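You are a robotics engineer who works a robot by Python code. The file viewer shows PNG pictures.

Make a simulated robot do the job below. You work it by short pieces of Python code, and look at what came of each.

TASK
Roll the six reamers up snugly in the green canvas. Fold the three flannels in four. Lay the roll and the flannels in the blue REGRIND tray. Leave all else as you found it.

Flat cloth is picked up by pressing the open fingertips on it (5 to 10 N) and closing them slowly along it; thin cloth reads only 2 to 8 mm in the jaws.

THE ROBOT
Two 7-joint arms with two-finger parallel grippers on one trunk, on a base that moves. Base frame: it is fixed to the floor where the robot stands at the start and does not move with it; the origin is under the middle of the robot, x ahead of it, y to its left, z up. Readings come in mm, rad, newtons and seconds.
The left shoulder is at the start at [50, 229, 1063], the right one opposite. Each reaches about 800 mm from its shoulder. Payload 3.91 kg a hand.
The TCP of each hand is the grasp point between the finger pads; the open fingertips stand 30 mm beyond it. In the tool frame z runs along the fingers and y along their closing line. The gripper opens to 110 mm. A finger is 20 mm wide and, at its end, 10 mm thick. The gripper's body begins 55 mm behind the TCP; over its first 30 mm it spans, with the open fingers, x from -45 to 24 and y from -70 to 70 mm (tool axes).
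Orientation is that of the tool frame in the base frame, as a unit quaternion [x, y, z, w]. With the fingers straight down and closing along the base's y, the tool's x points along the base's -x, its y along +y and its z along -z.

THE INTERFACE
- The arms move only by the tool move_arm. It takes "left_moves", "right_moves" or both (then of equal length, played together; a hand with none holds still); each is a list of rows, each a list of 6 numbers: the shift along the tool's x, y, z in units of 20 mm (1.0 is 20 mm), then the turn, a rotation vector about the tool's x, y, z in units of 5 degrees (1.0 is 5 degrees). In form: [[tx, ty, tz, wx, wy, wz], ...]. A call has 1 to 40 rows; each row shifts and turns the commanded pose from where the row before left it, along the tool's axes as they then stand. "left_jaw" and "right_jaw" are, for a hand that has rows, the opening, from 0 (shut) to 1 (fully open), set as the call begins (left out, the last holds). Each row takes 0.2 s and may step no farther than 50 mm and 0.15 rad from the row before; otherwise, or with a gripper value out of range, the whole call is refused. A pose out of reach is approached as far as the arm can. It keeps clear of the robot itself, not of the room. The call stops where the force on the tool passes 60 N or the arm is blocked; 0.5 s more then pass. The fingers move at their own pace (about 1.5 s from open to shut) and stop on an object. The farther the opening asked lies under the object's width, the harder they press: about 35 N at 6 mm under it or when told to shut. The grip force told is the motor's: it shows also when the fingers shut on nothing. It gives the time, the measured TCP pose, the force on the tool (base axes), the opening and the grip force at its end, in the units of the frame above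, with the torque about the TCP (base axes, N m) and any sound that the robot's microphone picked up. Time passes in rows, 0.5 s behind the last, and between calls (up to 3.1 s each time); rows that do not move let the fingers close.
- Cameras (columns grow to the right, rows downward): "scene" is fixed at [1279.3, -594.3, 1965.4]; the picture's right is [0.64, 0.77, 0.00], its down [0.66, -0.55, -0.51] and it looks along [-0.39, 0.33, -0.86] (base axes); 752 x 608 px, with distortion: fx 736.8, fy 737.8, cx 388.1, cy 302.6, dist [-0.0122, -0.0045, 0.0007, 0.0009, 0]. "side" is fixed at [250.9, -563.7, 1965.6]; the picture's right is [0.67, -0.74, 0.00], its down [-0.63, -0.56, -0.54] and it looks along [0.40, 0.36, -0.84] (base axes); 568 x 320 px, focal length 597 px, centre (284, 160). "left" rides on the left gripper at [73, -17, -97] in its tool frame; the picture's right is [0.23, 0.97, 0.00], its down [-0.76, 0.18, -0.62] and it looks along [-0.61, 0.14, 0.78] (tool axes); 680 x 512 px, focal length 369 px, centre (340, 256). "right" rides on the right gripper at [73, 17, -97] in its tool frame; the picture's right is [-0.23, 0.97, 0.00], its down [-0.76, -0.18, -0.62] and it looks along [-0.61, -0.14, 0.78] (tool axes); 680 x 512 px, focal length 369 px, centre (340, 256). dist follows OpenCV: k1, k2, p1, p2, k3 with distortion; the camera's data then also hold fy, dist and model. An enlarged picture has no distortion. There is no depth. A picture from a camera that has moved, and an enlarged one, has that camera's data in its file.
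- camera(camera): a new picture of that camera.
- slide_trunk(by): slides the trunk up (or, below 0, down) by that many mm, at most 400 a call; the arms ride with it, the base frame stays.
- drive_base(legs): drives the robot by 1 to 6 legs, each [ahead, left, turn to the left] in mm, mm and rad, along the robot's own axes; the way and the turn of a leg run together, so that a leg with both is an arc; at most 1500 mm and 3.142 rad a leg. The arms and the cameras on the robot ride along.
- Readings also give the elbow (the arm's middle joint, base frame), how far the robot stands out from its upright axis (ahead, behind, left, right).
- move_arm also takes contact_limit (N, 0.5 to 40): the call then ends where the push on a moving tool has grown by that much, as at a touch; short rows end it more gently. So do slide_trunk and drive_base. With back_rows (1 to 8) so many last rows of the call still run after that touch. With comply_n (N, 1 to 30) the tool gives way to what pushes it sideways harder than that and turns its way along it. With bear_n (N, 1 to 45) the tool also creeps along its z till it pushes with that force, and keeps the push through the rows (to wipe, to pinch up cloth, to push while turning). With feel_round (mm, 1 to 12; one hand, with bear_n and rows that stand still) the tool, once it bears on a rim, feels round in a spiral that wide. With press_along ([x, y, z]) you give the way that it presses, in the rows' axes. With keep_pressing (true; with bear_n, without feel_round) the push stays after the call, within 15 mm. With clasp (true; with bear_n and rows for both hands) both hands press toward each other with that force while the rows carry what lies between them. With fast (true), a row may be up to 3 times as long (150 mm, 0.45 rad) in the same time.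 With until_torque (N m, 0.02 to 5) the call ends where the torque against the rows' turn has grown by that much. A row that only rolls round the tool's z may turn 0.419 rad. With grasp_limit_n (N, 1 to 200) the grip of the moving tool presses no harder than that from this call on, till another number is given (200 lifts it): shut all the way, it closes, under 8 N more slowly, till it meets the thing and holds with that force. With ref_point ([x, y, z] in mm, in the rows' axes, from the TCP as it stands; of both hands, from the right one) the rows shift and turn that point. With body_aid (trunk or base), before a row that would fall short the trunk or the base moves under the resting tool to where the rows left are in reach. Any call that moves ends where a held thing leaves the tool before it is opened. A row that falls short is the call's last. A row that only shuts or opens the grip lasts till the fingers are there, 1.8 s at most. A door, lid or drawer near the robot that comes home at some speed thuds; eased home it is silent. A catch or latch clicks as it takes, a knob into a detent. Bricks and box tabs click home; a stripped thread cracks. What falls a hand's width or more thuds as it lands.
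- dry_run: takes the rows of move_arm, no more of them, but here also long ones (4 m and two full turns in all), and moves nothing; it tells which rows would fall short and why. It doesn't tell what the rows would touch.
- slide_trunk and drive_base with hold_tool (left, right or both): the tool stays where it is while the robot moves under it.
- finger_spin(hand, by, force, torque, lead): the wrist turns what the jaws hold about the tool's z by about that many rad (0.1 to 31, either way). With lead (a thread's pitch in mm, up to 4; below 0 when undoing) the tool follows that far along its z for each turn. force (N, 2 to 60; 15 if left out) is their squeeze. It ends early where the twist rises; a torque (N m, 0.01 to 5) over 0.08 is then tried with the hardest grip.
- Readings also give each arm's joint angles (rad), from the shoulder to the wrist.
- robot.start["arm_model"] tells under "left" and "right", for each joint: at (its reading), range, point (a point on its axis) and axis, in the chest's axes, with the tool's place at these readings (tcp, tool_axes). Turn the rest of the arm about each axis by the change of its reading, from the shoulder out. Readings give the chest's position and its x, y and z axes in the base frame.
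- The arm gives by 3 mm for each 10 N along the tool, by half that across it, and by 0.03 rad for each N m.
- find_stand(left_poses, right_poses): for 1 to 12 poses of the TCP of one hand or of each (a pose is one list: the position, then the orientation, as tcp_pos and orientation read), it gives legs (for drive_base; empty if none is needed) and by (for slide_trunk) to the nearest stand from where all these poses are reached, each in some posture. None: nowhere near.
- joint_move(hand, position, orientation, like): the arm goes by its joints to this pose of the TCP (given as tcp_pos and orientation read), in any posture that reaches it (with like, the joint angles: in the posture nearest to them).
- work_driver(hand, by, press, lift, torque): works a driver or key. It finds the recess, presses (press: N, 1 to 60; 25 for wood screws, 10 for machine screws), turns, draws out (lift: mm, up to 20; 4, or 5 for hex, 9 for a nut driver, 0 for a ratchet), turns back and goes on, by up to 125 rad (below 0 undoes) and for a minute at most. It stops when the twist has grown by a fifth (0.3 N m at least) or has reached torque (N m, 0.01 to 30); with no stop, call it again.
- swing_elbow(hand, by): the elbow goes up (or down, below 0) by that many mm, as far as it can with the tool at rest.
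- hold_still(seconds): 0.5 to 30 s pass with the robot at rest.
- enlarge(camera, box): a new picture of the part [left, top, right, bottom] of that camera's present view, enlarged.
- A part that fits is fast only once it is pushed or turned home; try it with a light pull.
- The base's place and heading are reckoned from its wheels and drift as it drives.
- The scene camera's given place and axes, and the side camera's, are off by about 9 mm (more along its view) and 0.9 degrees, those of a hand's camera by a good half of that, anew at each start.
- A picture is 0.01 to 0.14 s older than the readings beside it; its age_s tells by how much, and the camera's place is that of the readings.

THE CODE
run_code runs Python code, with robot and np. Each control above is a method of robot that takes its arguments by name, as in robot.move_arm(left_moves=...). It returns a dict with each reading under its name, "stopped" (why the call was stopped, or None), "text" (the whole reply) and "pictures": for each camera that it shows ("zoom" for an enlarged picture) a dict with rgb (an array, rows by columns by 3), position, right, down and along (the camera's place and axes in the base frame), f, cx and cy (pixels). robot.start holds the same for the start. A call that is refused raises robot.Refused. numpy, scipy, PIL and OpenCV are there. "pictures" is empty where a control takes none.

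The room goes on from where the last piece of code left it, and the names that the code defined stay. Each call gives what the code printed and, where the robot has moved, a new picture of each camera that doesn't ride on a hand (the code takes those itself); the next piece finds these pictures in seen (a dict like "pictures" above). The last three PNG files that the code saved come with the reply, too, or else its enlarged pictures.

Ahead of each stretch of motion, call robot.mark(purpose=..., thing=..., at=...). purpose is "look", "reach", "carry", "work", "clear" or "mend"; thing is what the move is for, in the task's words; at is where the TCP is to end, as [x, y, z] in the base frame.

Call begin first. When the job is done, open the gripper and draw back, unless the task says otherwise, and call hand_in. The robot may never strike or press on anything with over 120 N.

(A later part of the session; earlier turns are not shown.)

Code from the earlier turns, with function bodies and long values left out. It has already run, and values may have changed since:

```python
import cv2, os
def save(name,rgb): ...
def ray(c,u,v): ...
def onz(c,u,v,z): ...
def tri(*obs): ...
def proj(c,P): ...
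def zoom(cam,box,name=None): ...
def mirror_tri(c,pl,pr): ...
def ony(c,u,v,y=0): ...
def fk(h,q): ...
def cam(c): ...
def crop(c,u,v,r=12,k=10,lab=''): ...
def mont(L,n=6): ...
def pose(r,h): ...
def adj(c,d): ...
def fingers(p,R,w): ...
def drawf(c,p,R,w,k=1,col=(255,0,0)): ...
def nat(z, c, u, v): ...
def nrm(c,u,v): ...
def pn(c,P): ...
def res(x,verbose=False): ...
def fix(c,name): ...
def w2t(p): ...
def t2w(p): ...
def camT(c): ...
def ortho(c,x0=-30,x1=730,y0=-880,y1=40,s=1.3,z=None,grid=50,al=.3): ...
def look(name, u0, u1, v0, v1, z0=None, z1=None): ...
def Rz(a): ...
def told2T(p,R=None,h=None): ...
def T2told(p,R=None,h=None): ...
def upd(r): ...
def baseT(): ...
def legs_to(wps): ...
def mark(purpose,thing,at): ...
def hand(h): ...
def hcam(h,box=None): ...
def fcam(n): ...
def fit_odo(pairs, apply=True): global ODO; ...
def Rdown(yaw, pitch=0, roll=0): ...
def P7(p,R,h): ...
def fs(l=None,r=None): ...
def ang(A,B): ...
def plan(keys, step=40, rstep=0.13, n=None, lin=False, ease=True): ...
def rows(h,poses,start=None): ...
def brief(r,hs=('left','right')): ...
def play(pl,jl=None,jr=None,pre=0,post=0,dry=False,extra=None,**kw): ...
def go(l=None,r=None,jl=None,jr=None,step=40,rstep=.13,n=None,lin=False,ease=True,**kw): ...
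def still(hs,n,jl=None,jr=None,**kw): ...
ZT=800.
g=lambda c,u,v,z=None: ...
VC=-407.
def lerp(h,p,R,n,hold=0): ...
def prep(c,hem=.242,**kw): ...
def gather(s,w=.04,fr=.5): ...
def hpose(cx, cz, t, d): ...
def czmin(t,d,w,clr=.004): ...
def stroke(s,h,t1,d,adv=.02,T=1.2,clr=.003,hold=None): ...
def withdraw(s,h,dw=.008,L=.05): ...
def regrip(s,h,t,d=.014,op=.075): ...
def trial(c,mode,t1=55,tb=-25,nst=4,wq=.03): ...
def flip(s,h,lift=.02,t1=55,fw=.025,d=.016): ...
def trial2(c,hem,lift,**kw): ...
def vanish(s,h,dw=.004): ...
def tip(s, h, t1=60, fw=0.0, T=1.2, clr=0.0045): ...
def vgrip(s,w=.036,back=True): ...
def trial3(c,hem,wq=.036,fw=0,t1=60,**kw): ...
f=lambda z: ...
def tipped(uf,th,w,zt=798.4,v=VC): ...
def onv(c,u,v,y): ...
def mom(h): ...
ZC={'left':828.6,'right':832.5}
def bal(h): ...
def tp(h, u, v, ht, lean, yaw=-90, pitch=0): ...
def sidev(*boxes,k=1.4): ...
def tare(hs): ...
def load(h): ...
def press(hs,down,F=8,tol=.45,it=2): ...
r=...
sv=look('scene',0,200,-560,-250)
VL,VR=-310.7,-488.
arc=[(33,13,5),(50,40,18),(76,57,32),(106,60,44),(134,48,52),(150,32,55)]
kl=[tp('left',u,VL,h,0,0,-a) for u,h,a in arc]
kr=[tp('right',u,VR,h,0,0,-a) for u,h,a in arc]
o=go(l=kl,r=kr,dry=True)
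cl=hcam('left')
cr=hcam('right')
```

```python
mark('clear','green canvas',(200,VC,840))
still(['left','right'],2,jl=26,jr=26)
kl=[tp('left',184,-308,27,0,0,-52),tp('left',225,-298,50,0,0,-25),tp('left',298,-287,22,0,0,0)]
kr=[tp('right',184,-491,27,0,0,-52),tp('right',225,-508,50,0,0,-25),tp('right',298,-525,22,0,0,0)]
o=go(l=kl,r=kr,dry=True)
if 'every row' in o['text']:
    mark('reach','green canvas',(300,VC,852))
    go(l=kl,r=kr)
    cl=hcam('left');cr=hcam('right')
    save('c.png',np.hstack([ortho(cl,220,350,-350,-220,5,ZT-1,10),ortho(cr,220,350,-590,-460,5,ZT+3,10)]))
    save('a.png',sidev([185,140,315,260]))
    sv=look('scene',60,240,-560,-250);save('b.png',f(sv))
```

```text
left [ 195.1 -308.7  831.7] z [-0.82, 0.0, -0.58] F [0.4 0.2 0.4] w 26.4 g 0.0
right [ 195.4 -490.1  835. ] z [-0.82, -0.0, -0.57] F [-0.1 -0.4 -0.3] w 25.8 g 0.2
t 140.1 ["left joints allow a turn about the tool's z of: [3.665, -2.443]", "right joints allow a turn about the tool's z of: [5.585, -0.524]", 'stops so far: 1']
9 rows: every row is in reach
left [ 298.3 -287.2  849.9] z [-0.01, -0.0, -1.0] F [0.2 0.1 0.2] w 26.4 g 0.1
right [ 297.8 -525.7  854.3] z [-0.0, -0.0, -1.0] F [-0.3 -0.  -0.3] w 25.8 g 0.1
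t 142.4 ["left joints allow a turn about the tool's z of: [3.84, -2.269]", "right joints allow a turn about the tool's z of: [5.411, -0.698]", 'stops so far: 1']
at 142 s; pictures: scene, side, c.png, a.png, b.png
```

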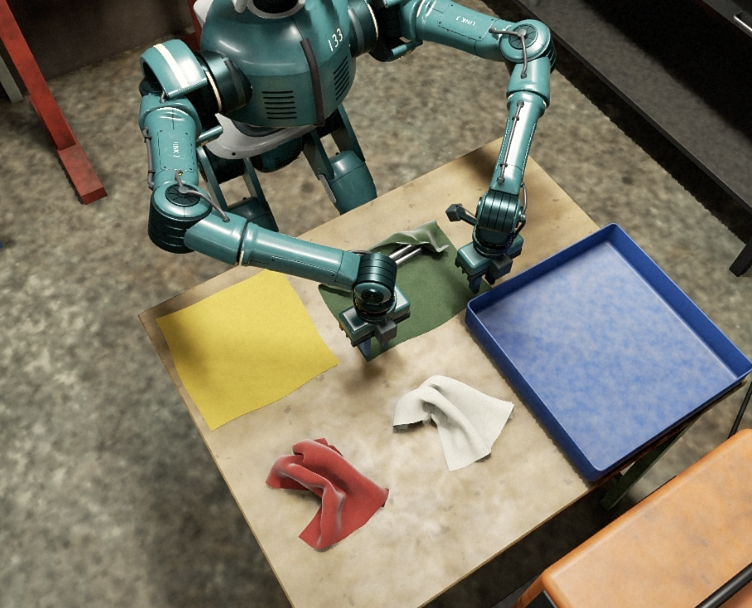

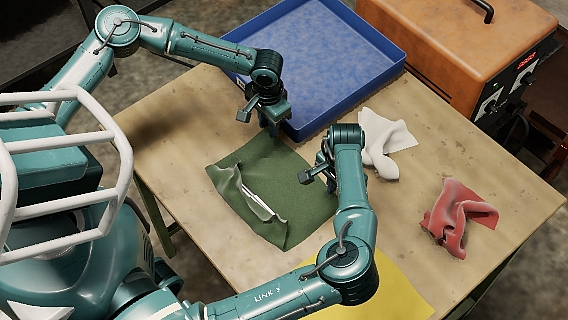

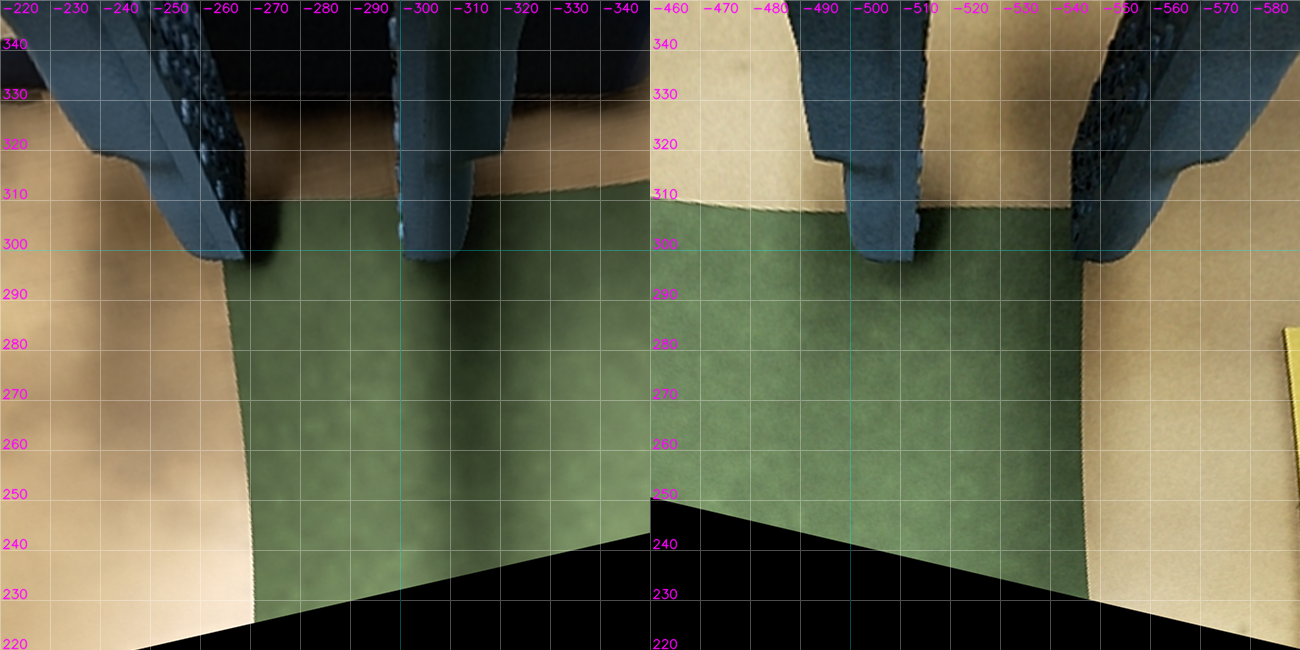

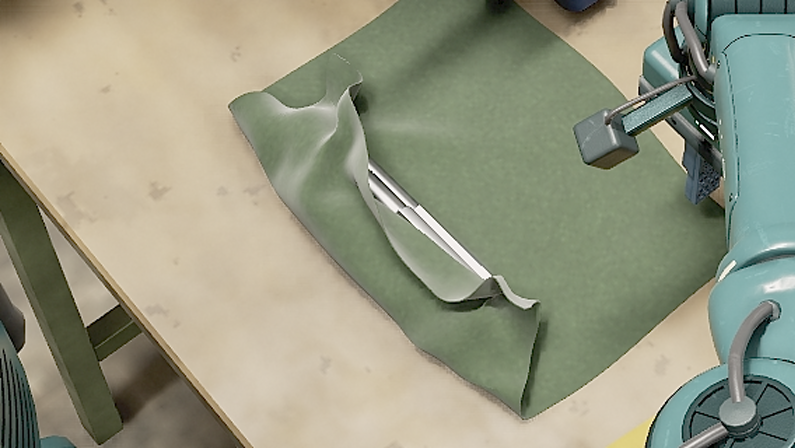

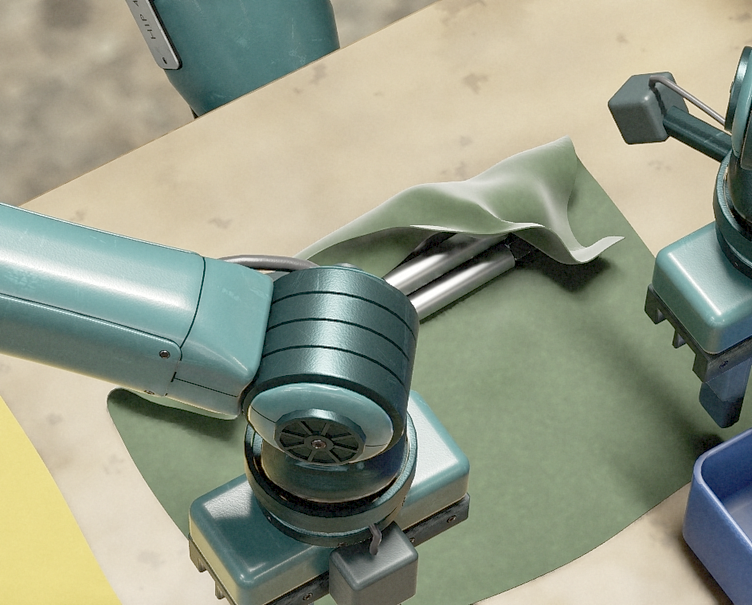

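```python
s1=zoom('side',[205,160,299,213]);s2=zoom('side',[215,195,309,250])
save('a.png',cv2.resize(np.vstack([f(s1),f(s2)]),None,fx=2,fy=2,interpolation=cv2.INTER_CUBIC).clip(0,255))
c2=look('scene',90,190,-450,-270);save('b.png',f(c2))
s1c=camT(fix(s1,'side'));s2c=camT(fix(s2,'side'));c2c=c2
```

```text
at 142 s; pictures: a.png, b.png
```

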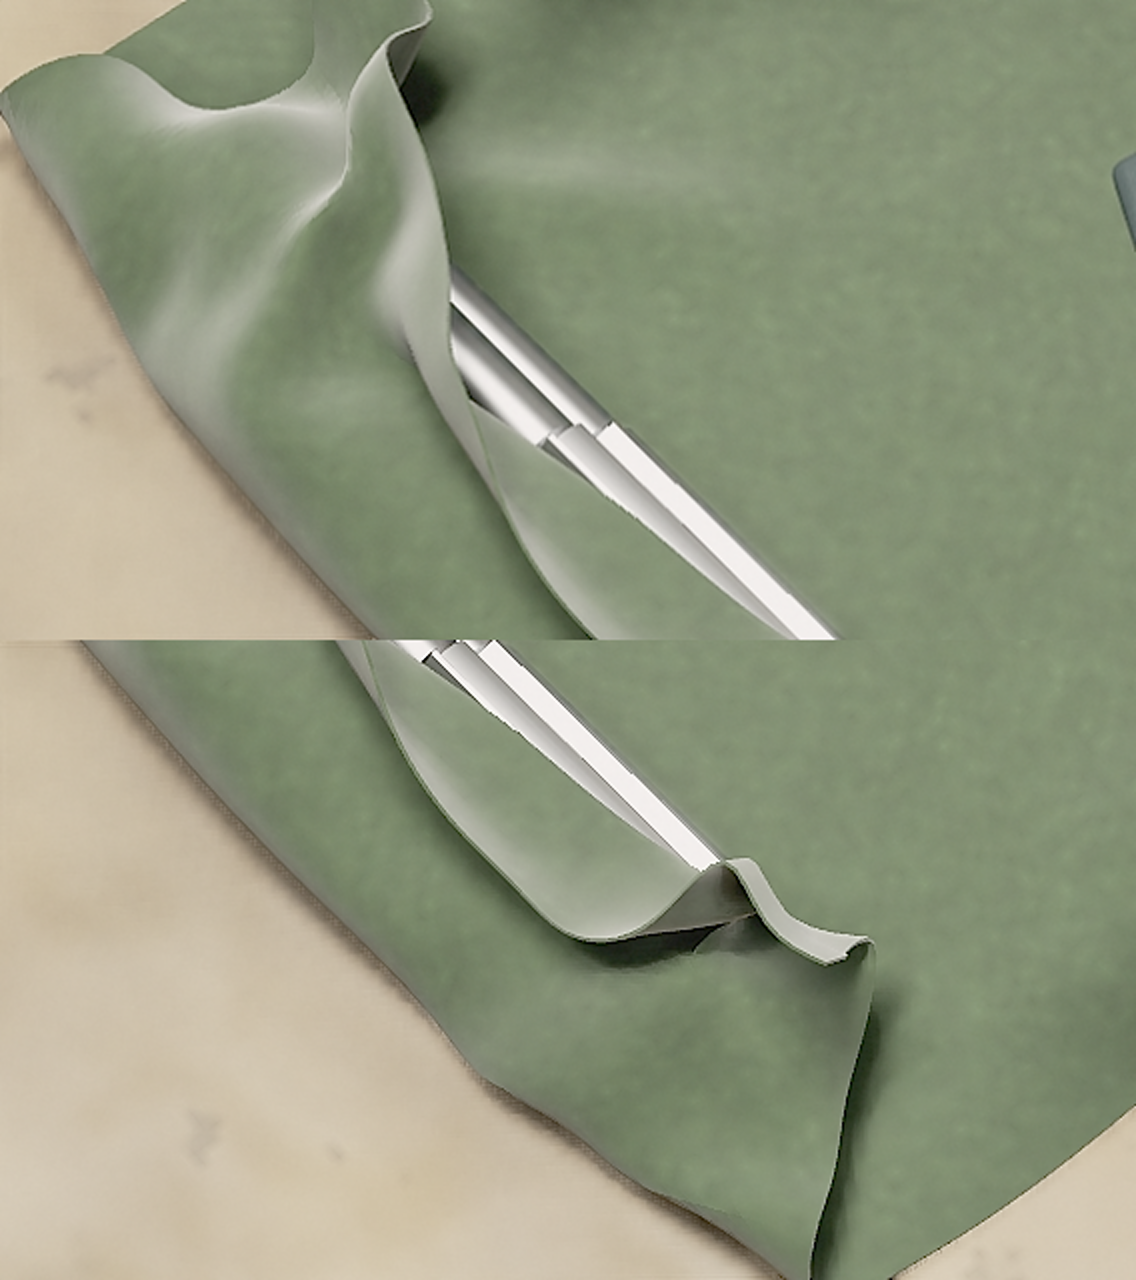

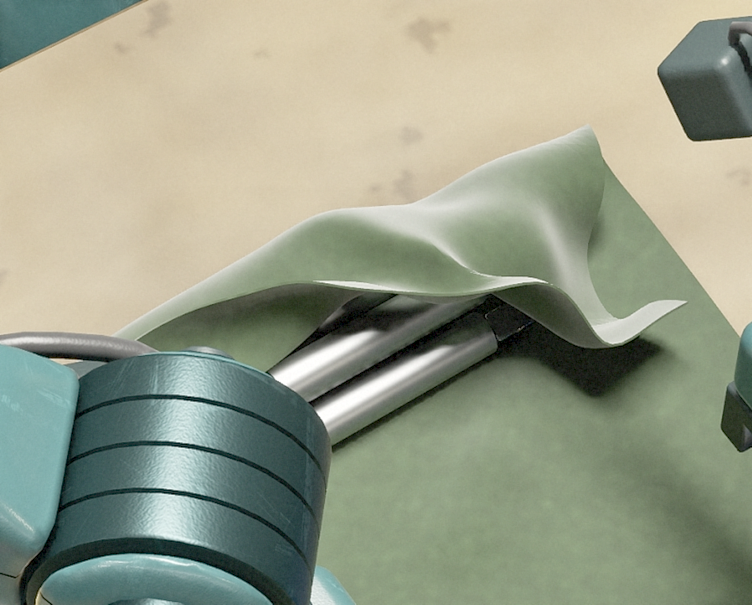

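```python
kr=[tp('right',280,-515,50,0,0),tp('right',150,-452,80,0,0),tp('right',100,-440,72,0,0),tp('right',94,-440,40,0,0),tp('right',112,-440,30,0,0)]
k2=[tp('right',128,-440,30,0,0),tp('right',148,-440,29,0,0),tp('right',158,-440,20,0,0)]
o=go(r=kr+k2,dry=True)
if 'every row' in o['text']:
    mark('mend','green canvas',k2[-1][0])
    go(r=kr,jr=40,step=[40,40,35,25,12])
    go(r=k2,step=5,ease=False,contact_limit=4)
    cr=hcam('right');save('b.png',f(cr))
    save('a.png',sidev([185,140,315,260]));sv=look('scene',60,240,-560,-250);save('c.png',f(sv))
```

```text
10 rows: every row is in reach
right [ 112.2 -439.3  861.1] z [0.0, -0.01, -1.0] F [-0.1 -0.1 -0.1] w 39.9 g 0.0
t 144.9 ["right joints allow a turn about the tool's z of: [5.061, -1.396]", 'stops so far: 1']
right [ 153.4 -439.9  858.7] z [-0.0, -0.0, -1.0] F [0.  0.  0.1] w 39.9 g 0.0
t 147.6 ["right joints allow a turn about the tool's z of: [5.061, -1.222]", 'stops so far: 1', "stopped in row 10 (right hand): the force on the tool changed by as much as was asked; the commanded pose now lies on the row's line, as far along as the tool got"]
at 148 s; pictures: scene, side, b.png, a.png, c.png
```

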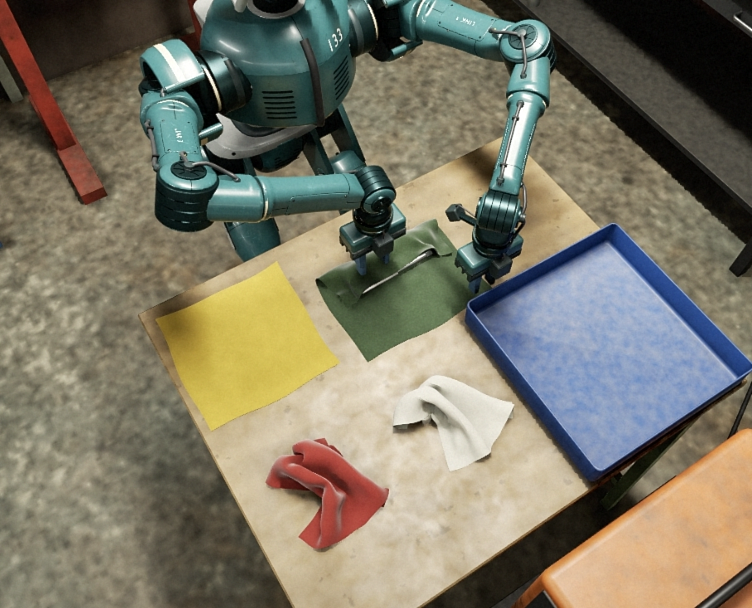

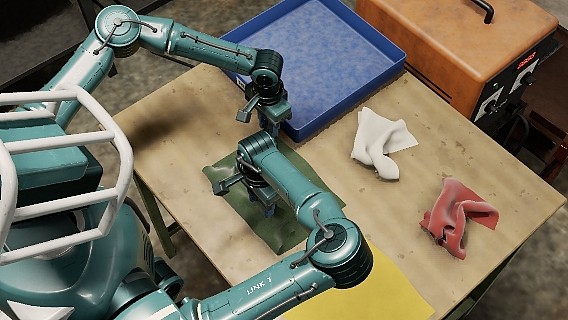

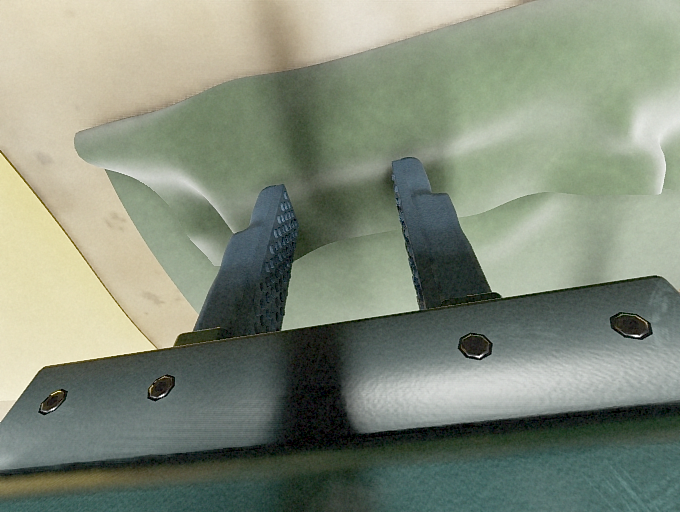

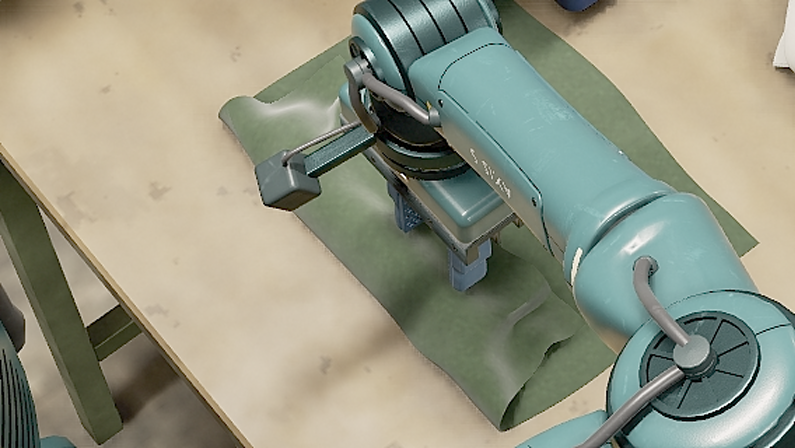

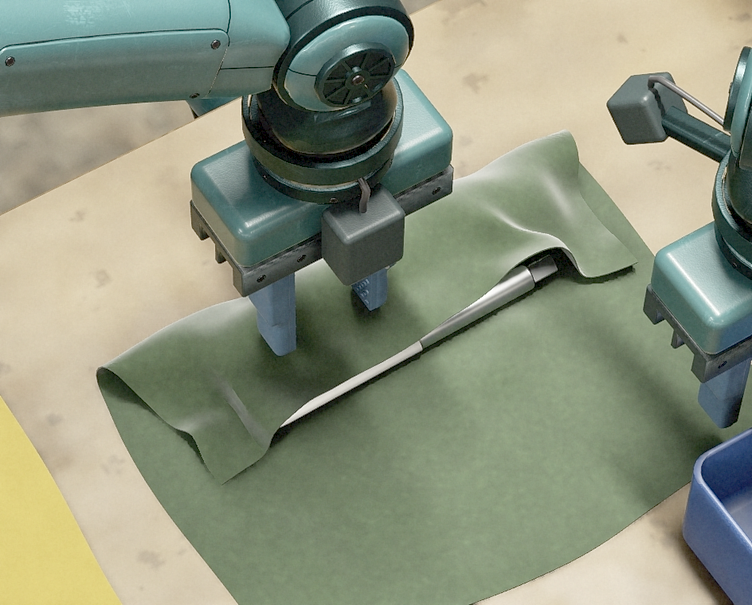

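```python
mark('reach','green canvas',(300,VC,832))
kr=[tp('right',168,-445,42,0,0),tp('right',270,-510,36,0,0),tp('right',299,-525.5,5,0,0)]
kl=[tp('left',298.5,-287,21,0,0),tp('left',300,-286,16,0,0),tp('left',301,-285,6,0,0)]
go(l=kl,r=kr,jr=26,step=[25,40,25])
press(['left','right'],5)
cl=hcam('left');cr=hcam('right')
save('c.png',np.hstack([ortho(cl,220,350,-350,-220,5,ZT-1,10),ortho(cr,220,350,-590,-460,5,ZT+3,10)]))
save('a.png',sidev([185,140,315,260]))
```

```text
left [ 300.4 -284.9  834.4] z [0.0, 0.0, -1.0] F [0.4 0.2 0.5] w 26.4 g 0.1
right [ 298.8 -526.2  837. ] z [-0.0, -0.0, -1.0] F [ 0.3 -0.1 -0.1] w 25.8 g 0.1
t 149.3 ["left joints allow a turn about the tool's z of: [3.84, -2.269]", "right joints allow a turn about the tool's z of: [5.411, -0.698]", 'stops so far: 1']
left [ 300.3 -284.9  828.4] z [0.01, -0.0, -1.0] F [-1.5  0.5  8.5] w 26.1 g 0.1
right [ 298.3 -525.9  833.3] z [0.01, 0.0, -1.0] F [-0.7 -0.8  9.9] w 25.8 g 0.0
t 150.4 ["left joints allow a turn about the tool's z of: [3.84, -2.269]", "right joints allow a turn about the tool's z of: [5.411, -0.698]", 'stops so far: 1']
left balance 0.42 N 8.0 corr 0
right balance -0.1 N 10.0 corr 0
at 150 s; pictures: scene, side, c.png, a.png
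```

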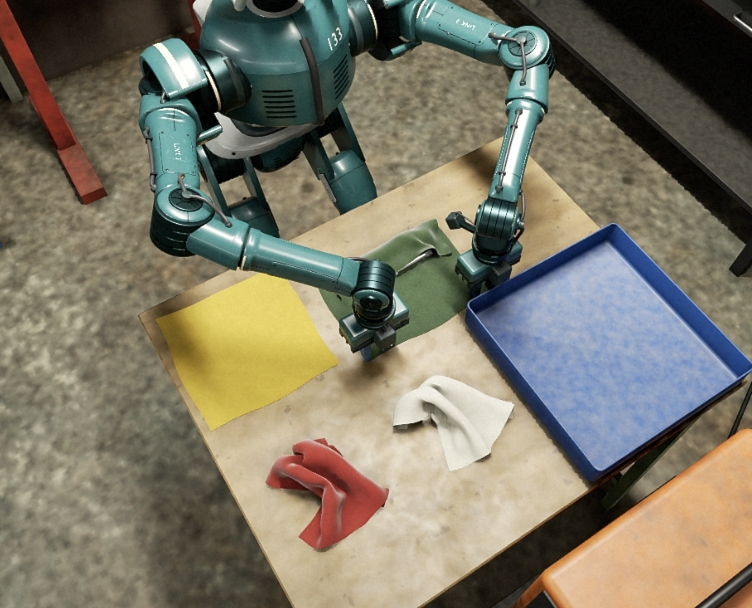

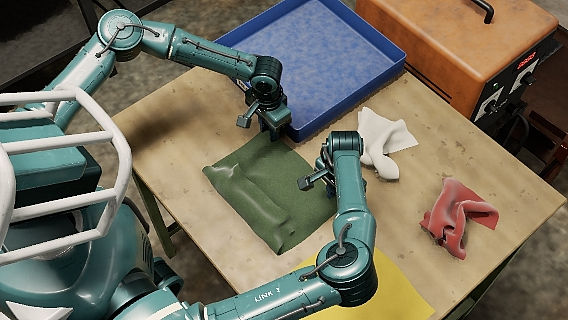

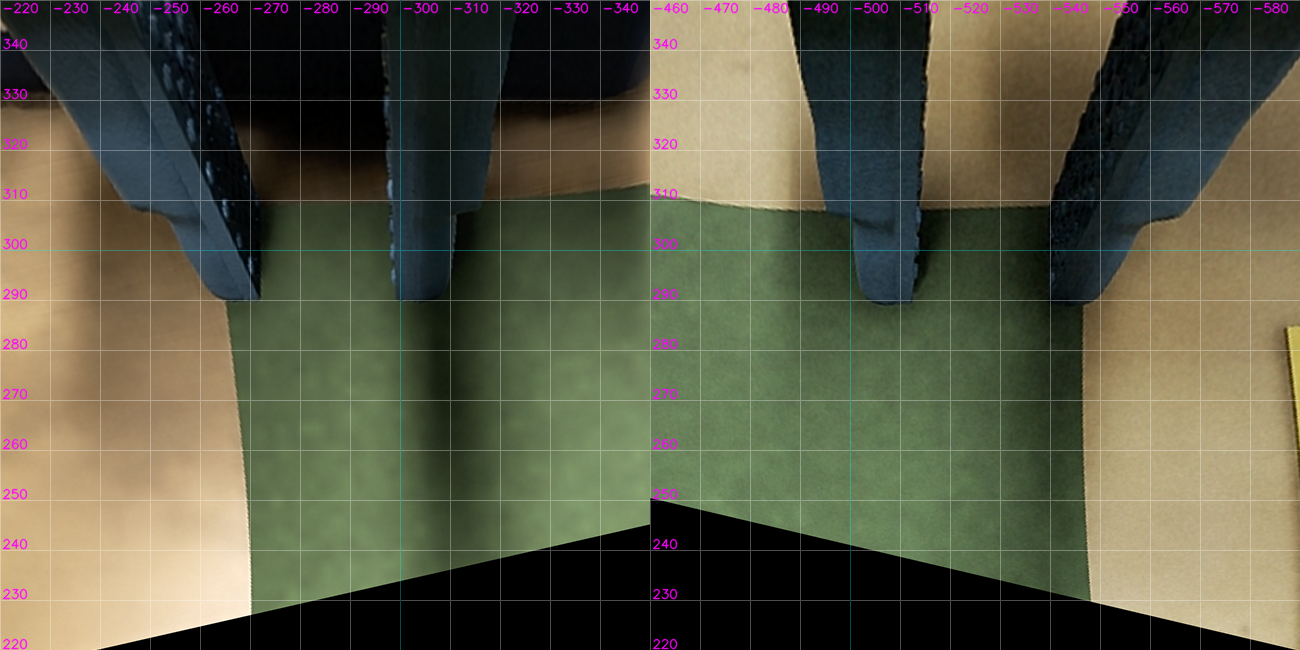

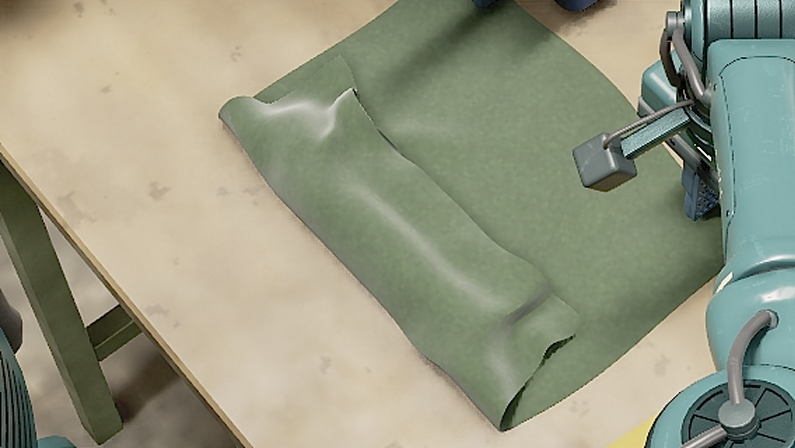

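```python
mark('work','green canvas',(300,VC,830))
r=upd(robot.move_arm(left_moves=[[0,-.22,0,0,0,0]]*2+[[0]*6]*3,right_moves=[[0,.22,0,0,0,0]]*2+[[0]*6]*3,left_jaw=0,right_jaw=0,bear_n=8));brief(r)
cl=hcam('left',[200,80,480,300]);cr=hcam('right',[200,80,480,300])
save('a.png',np.hstack([f(cl),f(cr)]));save('b.png',sidev([230,110,350,230]))
```

```text
left [ 300.7 -293.7  828.3] z [0.01, -0.01, -1.0] F [1.7 0.1 7. ] w 1.5 g 35.4
right [ 298.6 -517.6  833.3] z [0.01, 0.0, -1.0] F [-0.9 -0.6  8.7] w 0.0 g 21.2
t 151.7 ["left joints allow a turn about the tool's z of: [3.84, -2.269]", "right joints allow a turn about the tool's z of: [5.411, -0.698]", 'stops so far: 1']
at 152 s; pictures: scene, side, a.png, b.png
```

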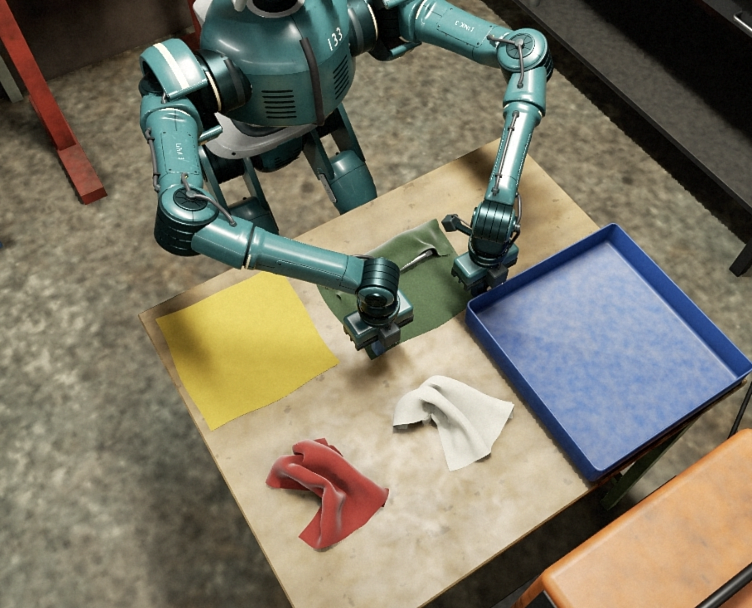

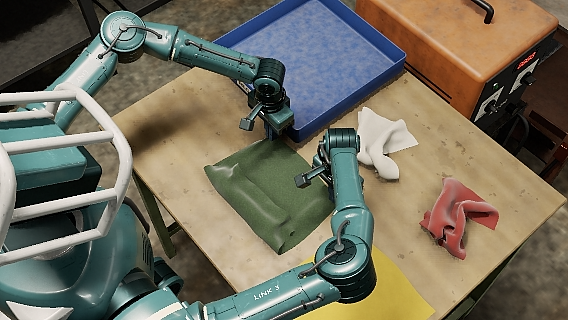

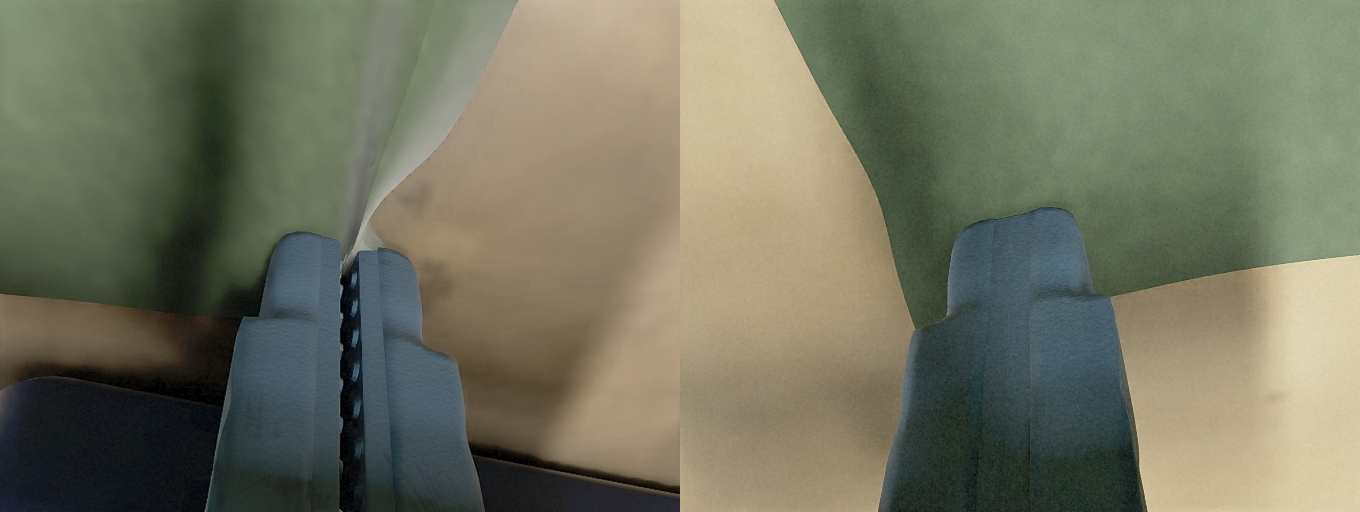

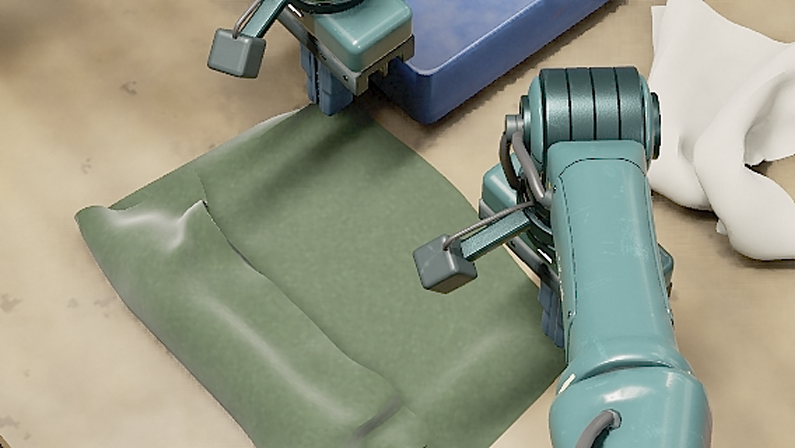

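```python
mark('mend','green canvas',(299,-512,833))
go(r=[tp('right',299,-517,6,0,0)],n=1,ease=False)
go(r=[tp('right',299,-513,5,0,0)],n=2,ease=False,jr=42)
cr=hcam('right');save('c.png',ortho(cr,220,350,-590,-460,5,ZT+3.5,10))
```

```text
right [ 299.2 -516.9  834. ] z [-0.0, -0.0, -1.0] F [-0.   0.1 -0.1] w 0.0 g 21.7
t 152.3 ["right joints allow a turn about the tool's z of: [5.411, -0.698]", 'stops so far: 1']
right [ 298.4 -512.5  837.3] z [-0.0, 0.0, -1.0] F [ 0.  -0.1  0. ] w 42.3 g 0.1
t 153.1 ["right joints allow a turn about the tool's z of: [5.411, -0.698]", 'stops so far: 1']
at 153 s; pictures: scene, side, c.png
```

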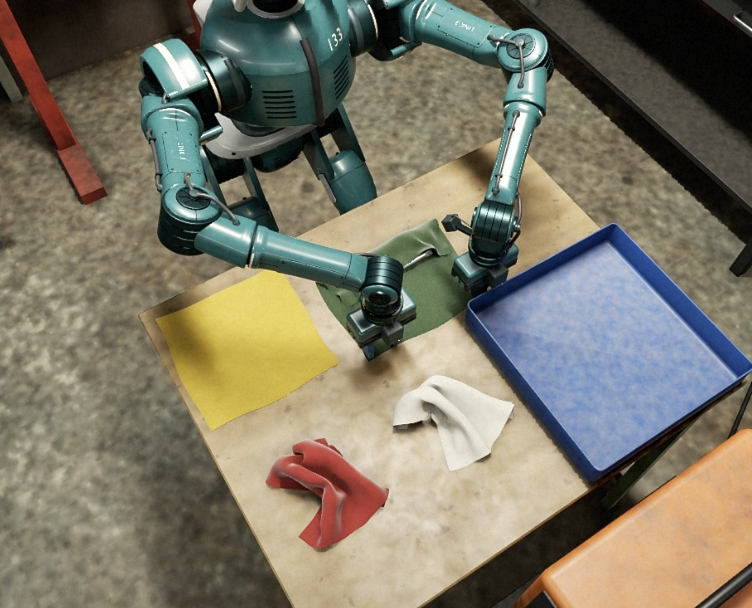

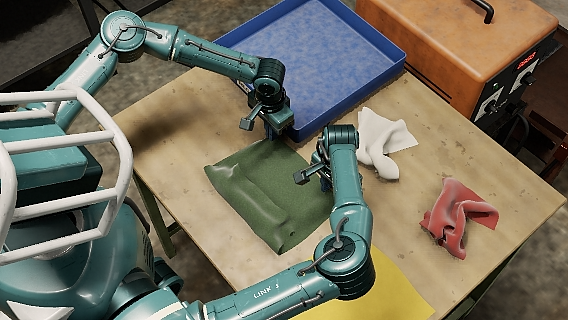

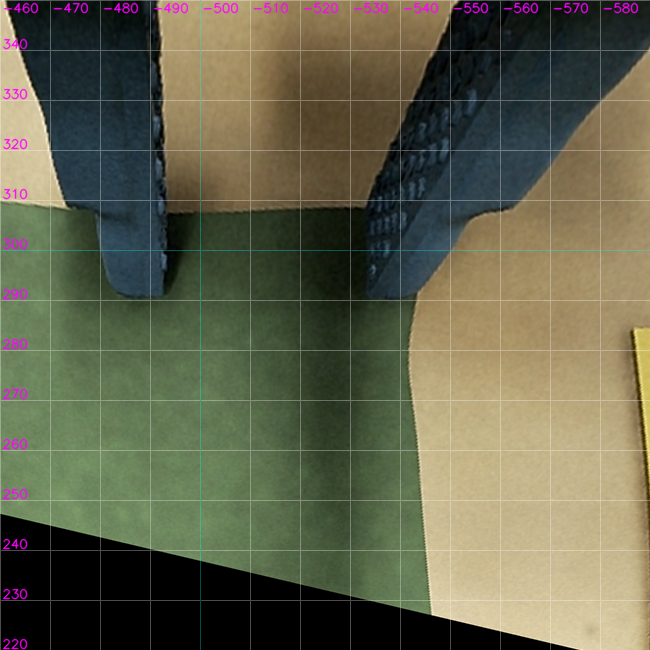

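```python
press(['right'],4,tol=.35)
r=upd(robot.move_arm(right_moves=[[0,.3,0,0,0,0]]*3+[[0]*6]*3,right_jaw=0,bear_n=8));brief(r)
cr=hcam('right',[200,80,480,300]);save('a.png',f(cr))
```

```text
right [ 298.3 -512.7  833.5] z [0.0, 0.0, -1.0] F [-1.3 -1.6  8.9] w 42.3 g 0.0
t 154.2 ["right joints allow a turn about the tool's z of: [5.411, -0.698]", 'stops so far: 1']
right balance -0.24 N 8.9 corr 0
left [ 300.6 -293.8  828.3] z [0.01, -0.01, -1.0] F [0.7 0.2 7.1] w 1.5 g 34.8
right [ 299.3 -495.5  833.3] z [0.0, 0.0, -1.0] F [ 0.5 -1.7  6.4] w 2.4 g 5.7
t 155.6 ["right joints allow a turn about the tool's z of: [5.411, -0.698]", 'stops so far: 1']
at 156 s; pictures: scene, side, a.png
```

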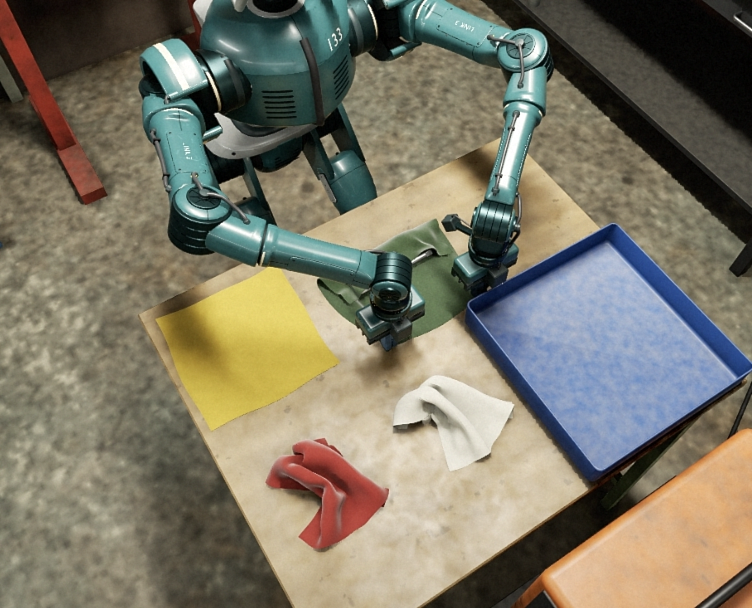

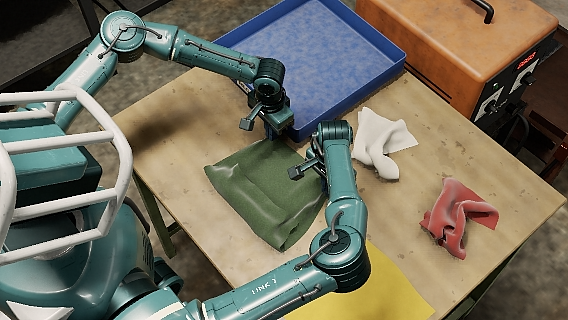

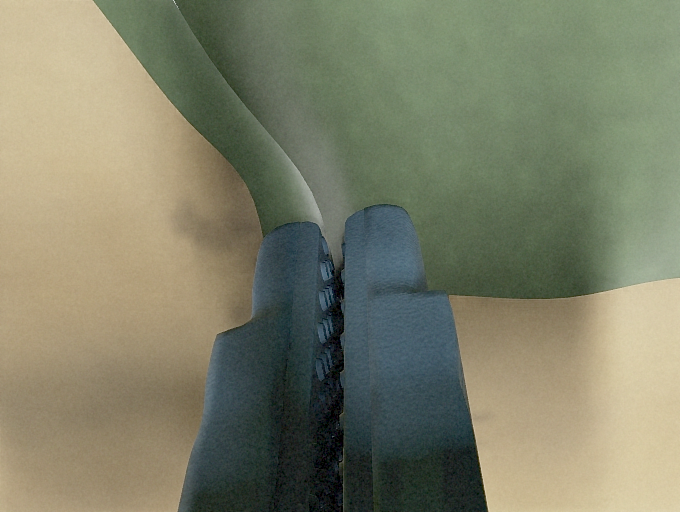

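```python
arc=[(293,22,3),(270,80,10),(222,125,18),(160,141,24),(95,124,27),(54,80,24),(42,36,20)]
vs=np.linspace(0,1,len(arc))
kl=[tp('left',u,-293.8-8*s,h+3,0,0,a) for (u,h,a),s in zip(arc,vs)];kr=[tp('right',u,-495.5-9*s,h+3,0,0,a) for (u,h,a),s in zip(arc,vs)]
o=go(l=kl,r=kr,dry=True)
if 'every row' in o['text']:
    mark('work','green canvas',(kl[-1][0]+kr[-1][0])/2)
    go(l=kl,r=kr,step=25)
    cl=hcam('left');cr=hcam('right');save('b.png',np.hstack([f(cl),f(cr)]))
    sv=look('scene',10,200,-560,-250);save('a.png',f(sv))
```

```text
12 rows: left hand would fall short: row 10, 11 (row 10: joint 4 at its end (1 is at the shoulder); short by 35.0 mm and 0.035 rad; the last pose is in reach with the trunk moved by 100.0 mm; with body_aid the robot looks for a place from which the rows are in reach)
right hand would fall short: row 10, 11 (row 10: joint 4 at its end (1 is at the shoulder); short by 29.0 mm and 0.017 rad; the last pose is in reach with the trunk moved by 100.0 mm; with body_aid the robot looks for a place from which the rows are in reach)
at 156 s; pictures: scene, side
```

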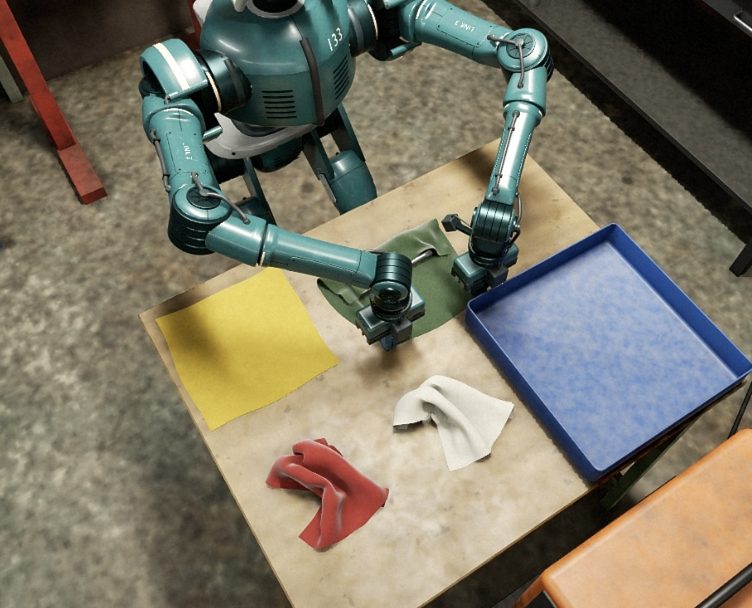

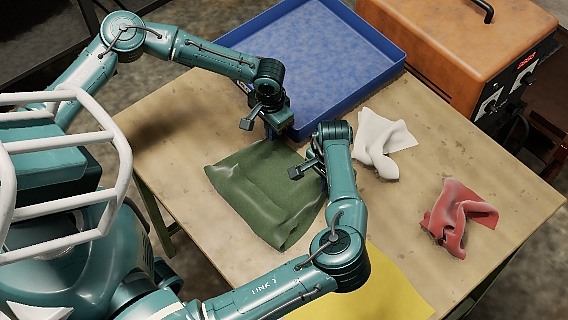

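```python
arc=[(293,22,3),(270,80,9),(222,125,14),(160,141,16),(97,124,10),(58,80,6),(44,36,8)]
kl=[tp('left',u,-293.8-8*s,h+3,0,0,a) for (u,h,a),s in zip(arc,vs)];kr=[tp('right',u,-495.5-9*s,h+3,0,0,a) for (u,h,a),s in zip(arc,vs)]
o=go(l=kl,r=kr,dry=True,step=25)
if 'every row' in o['text']:
    mark('work','green canvas',(kl[-1][0]+kr[-1][0])/2)
    go(l=kl,r=kr,step=25)
    cl=hcam('left');cr=hcam('right');save('b.png',np.hstack([f(cl),f(cr)]))
    sv=look('scene',10,200,-560,-250);save('a.png',f(sv))
```

```text
18 rows: every row is in reach
left [  40.1 -300.3  864.7] z [0.13, 0.0, -0.99] F [ 0.9 -0.   0.2] w 1.5 g 35.5
right [  39.6 -503.7  868.3] z [0.13, -0.01, -0.99] F [ 0.5 -0.   0.1] w 2.4 g 5.5
t 159.7 ["left joints allow a turn about the tool's z of: [4.712, -1.047]", "right joints allow a turn about the tool's z of: [4.189, -1.745]", 'stops so far: 1']
at 161 s; pictures: scene, side, b.png, a.png
```

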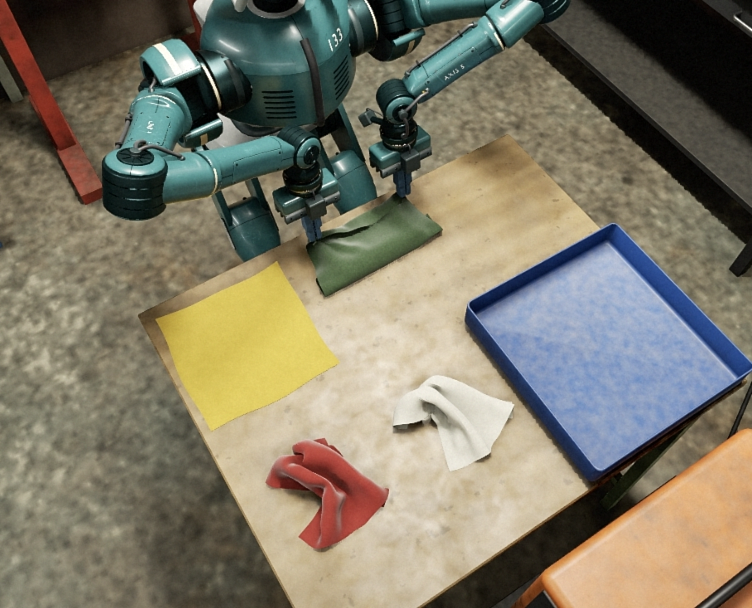

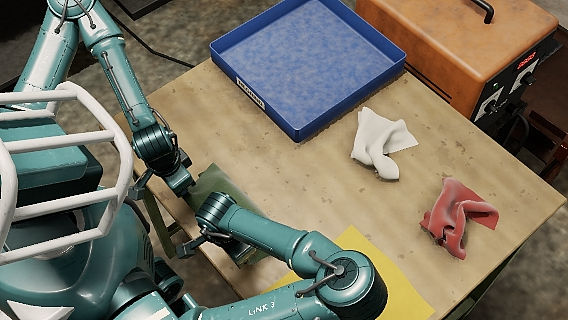

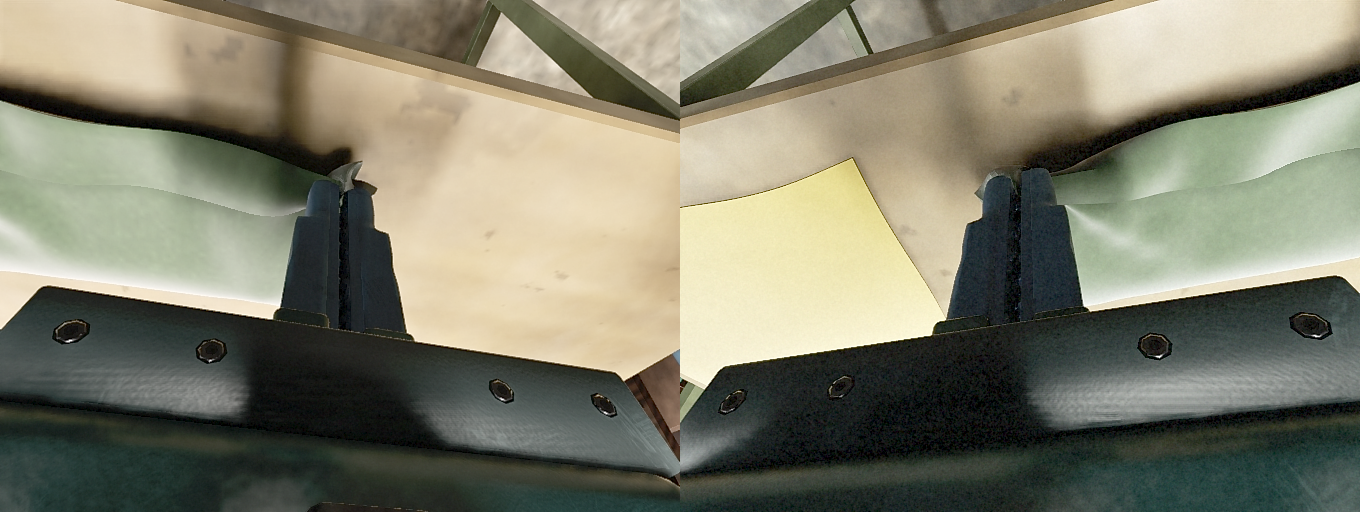

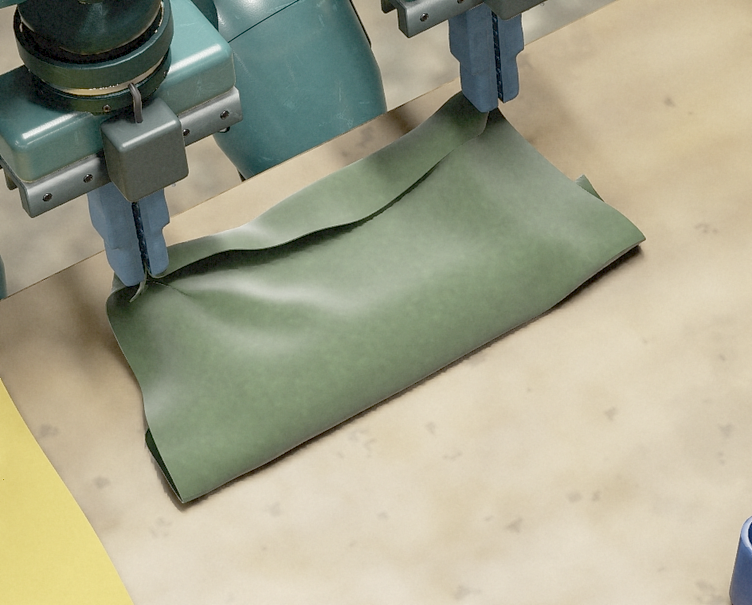

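```python
kl=[tp('left',30,-300,20,0,0,10),tp('left',14,-299,9,0,0,10)];kr=[tp('right',30,-505,20,0,0,10),tp('right',14,-506,9,0,0,10)]
o=go(l=kl,r=kr,dry=True,step=5)
if 'every row' in o['text']:
    go(l=kl,r=kr,step=5,ease=False,contact_limit=1.8)
    for h in ZC: p,R=hand(h);print(p+R@[0,0,30])
    cl=hcam('left');cr=hcam('right');save('b.png',np.hstack([f(cl),f(cr)]))
    sv=look('scene',0,200,-560,-250);save('a.png',np.hstack([f(sv),ortho(sv,-10,232,-570,-250,2.5,ZT+8,10)]))
```

```text
10 rows: left hand would fall short: row 7, 9 (row 7: joint 4 at its end (1 is at the shoulder); short by 6.0 mm and 0.0 rad; the last pose is in reach with the trunk moved by 50.0 mm; with body_aid the robot looks for a place from which the rows are in reach)
right hand would fall short: row 6, 8, 10 (row 6: joint 4 at its end (1 is at the shoulder); short by 5.0 mm and 0.0 rad; the last pose is in reach with the trunk moved by 50.0 mm; with body_aid the robot looks for a place from which the rows are in reach)
at 165 s; pictures: scene, side
```

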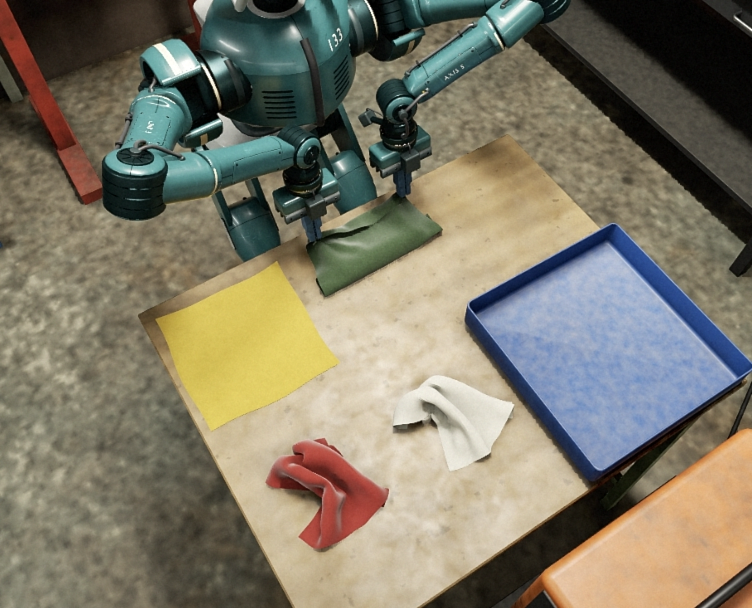

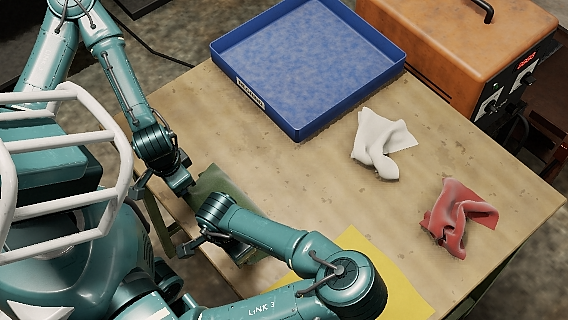

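```python
kl=[tp('left',30,-300,20,0,0,6),tp('left',14,-299,9,0,0,3)];kr=[tp('right',30,-505,20,0,0,6),tp('right',14,-506,9,0,0,3)]
o=go(l=kl,r=kr,dry=True,step=5)
if 'every row' in o['text']:
    go(l=kl,r=kr,step=5,ease=False,contact_limit=1.8)
    for h in ZC: p,R=hand(h);print(p+R@[0,0,30])
    cl=hcam('left');cr=hcam('right');save('b.png',np.hstack([f(cl),f(cr)]))
    sv=look('scene',0,200,-560,-250);save('a.png',np.hstack([f(sv),ortho(sv,-10,232,-570,-250,2.5,ZT+8,10)]))
```

```text
9 rows: every row is in reach
left [  15.2 -299.6  839.9] z [0.06, 0.0, -1.0] F [0.8 0.1 0.3] w 1.5 g 35.1
right [  15.3 -506.   843.7] z [0.06, 0.0, -1.0] F [ 0.6 -0.   0.2] w 2.4 g 4.8
t 170.8 ["left joints allow a turn about the tool's z of: [4.887, -1.047]", "right joints allow a turn about the tool's z of: [4.189, -1.745]", 'stops so far: 1', "stopped in row 8 (left hand): the force on the tool changed by as much as was asked; the commanded pose now lies on the row's line, as far along as the tool got"]
[  17.  -299.6  810. ]
[  17.2 -505.9  813.8]
at 171 s; pictures: scene, side, b.png, a.png
```

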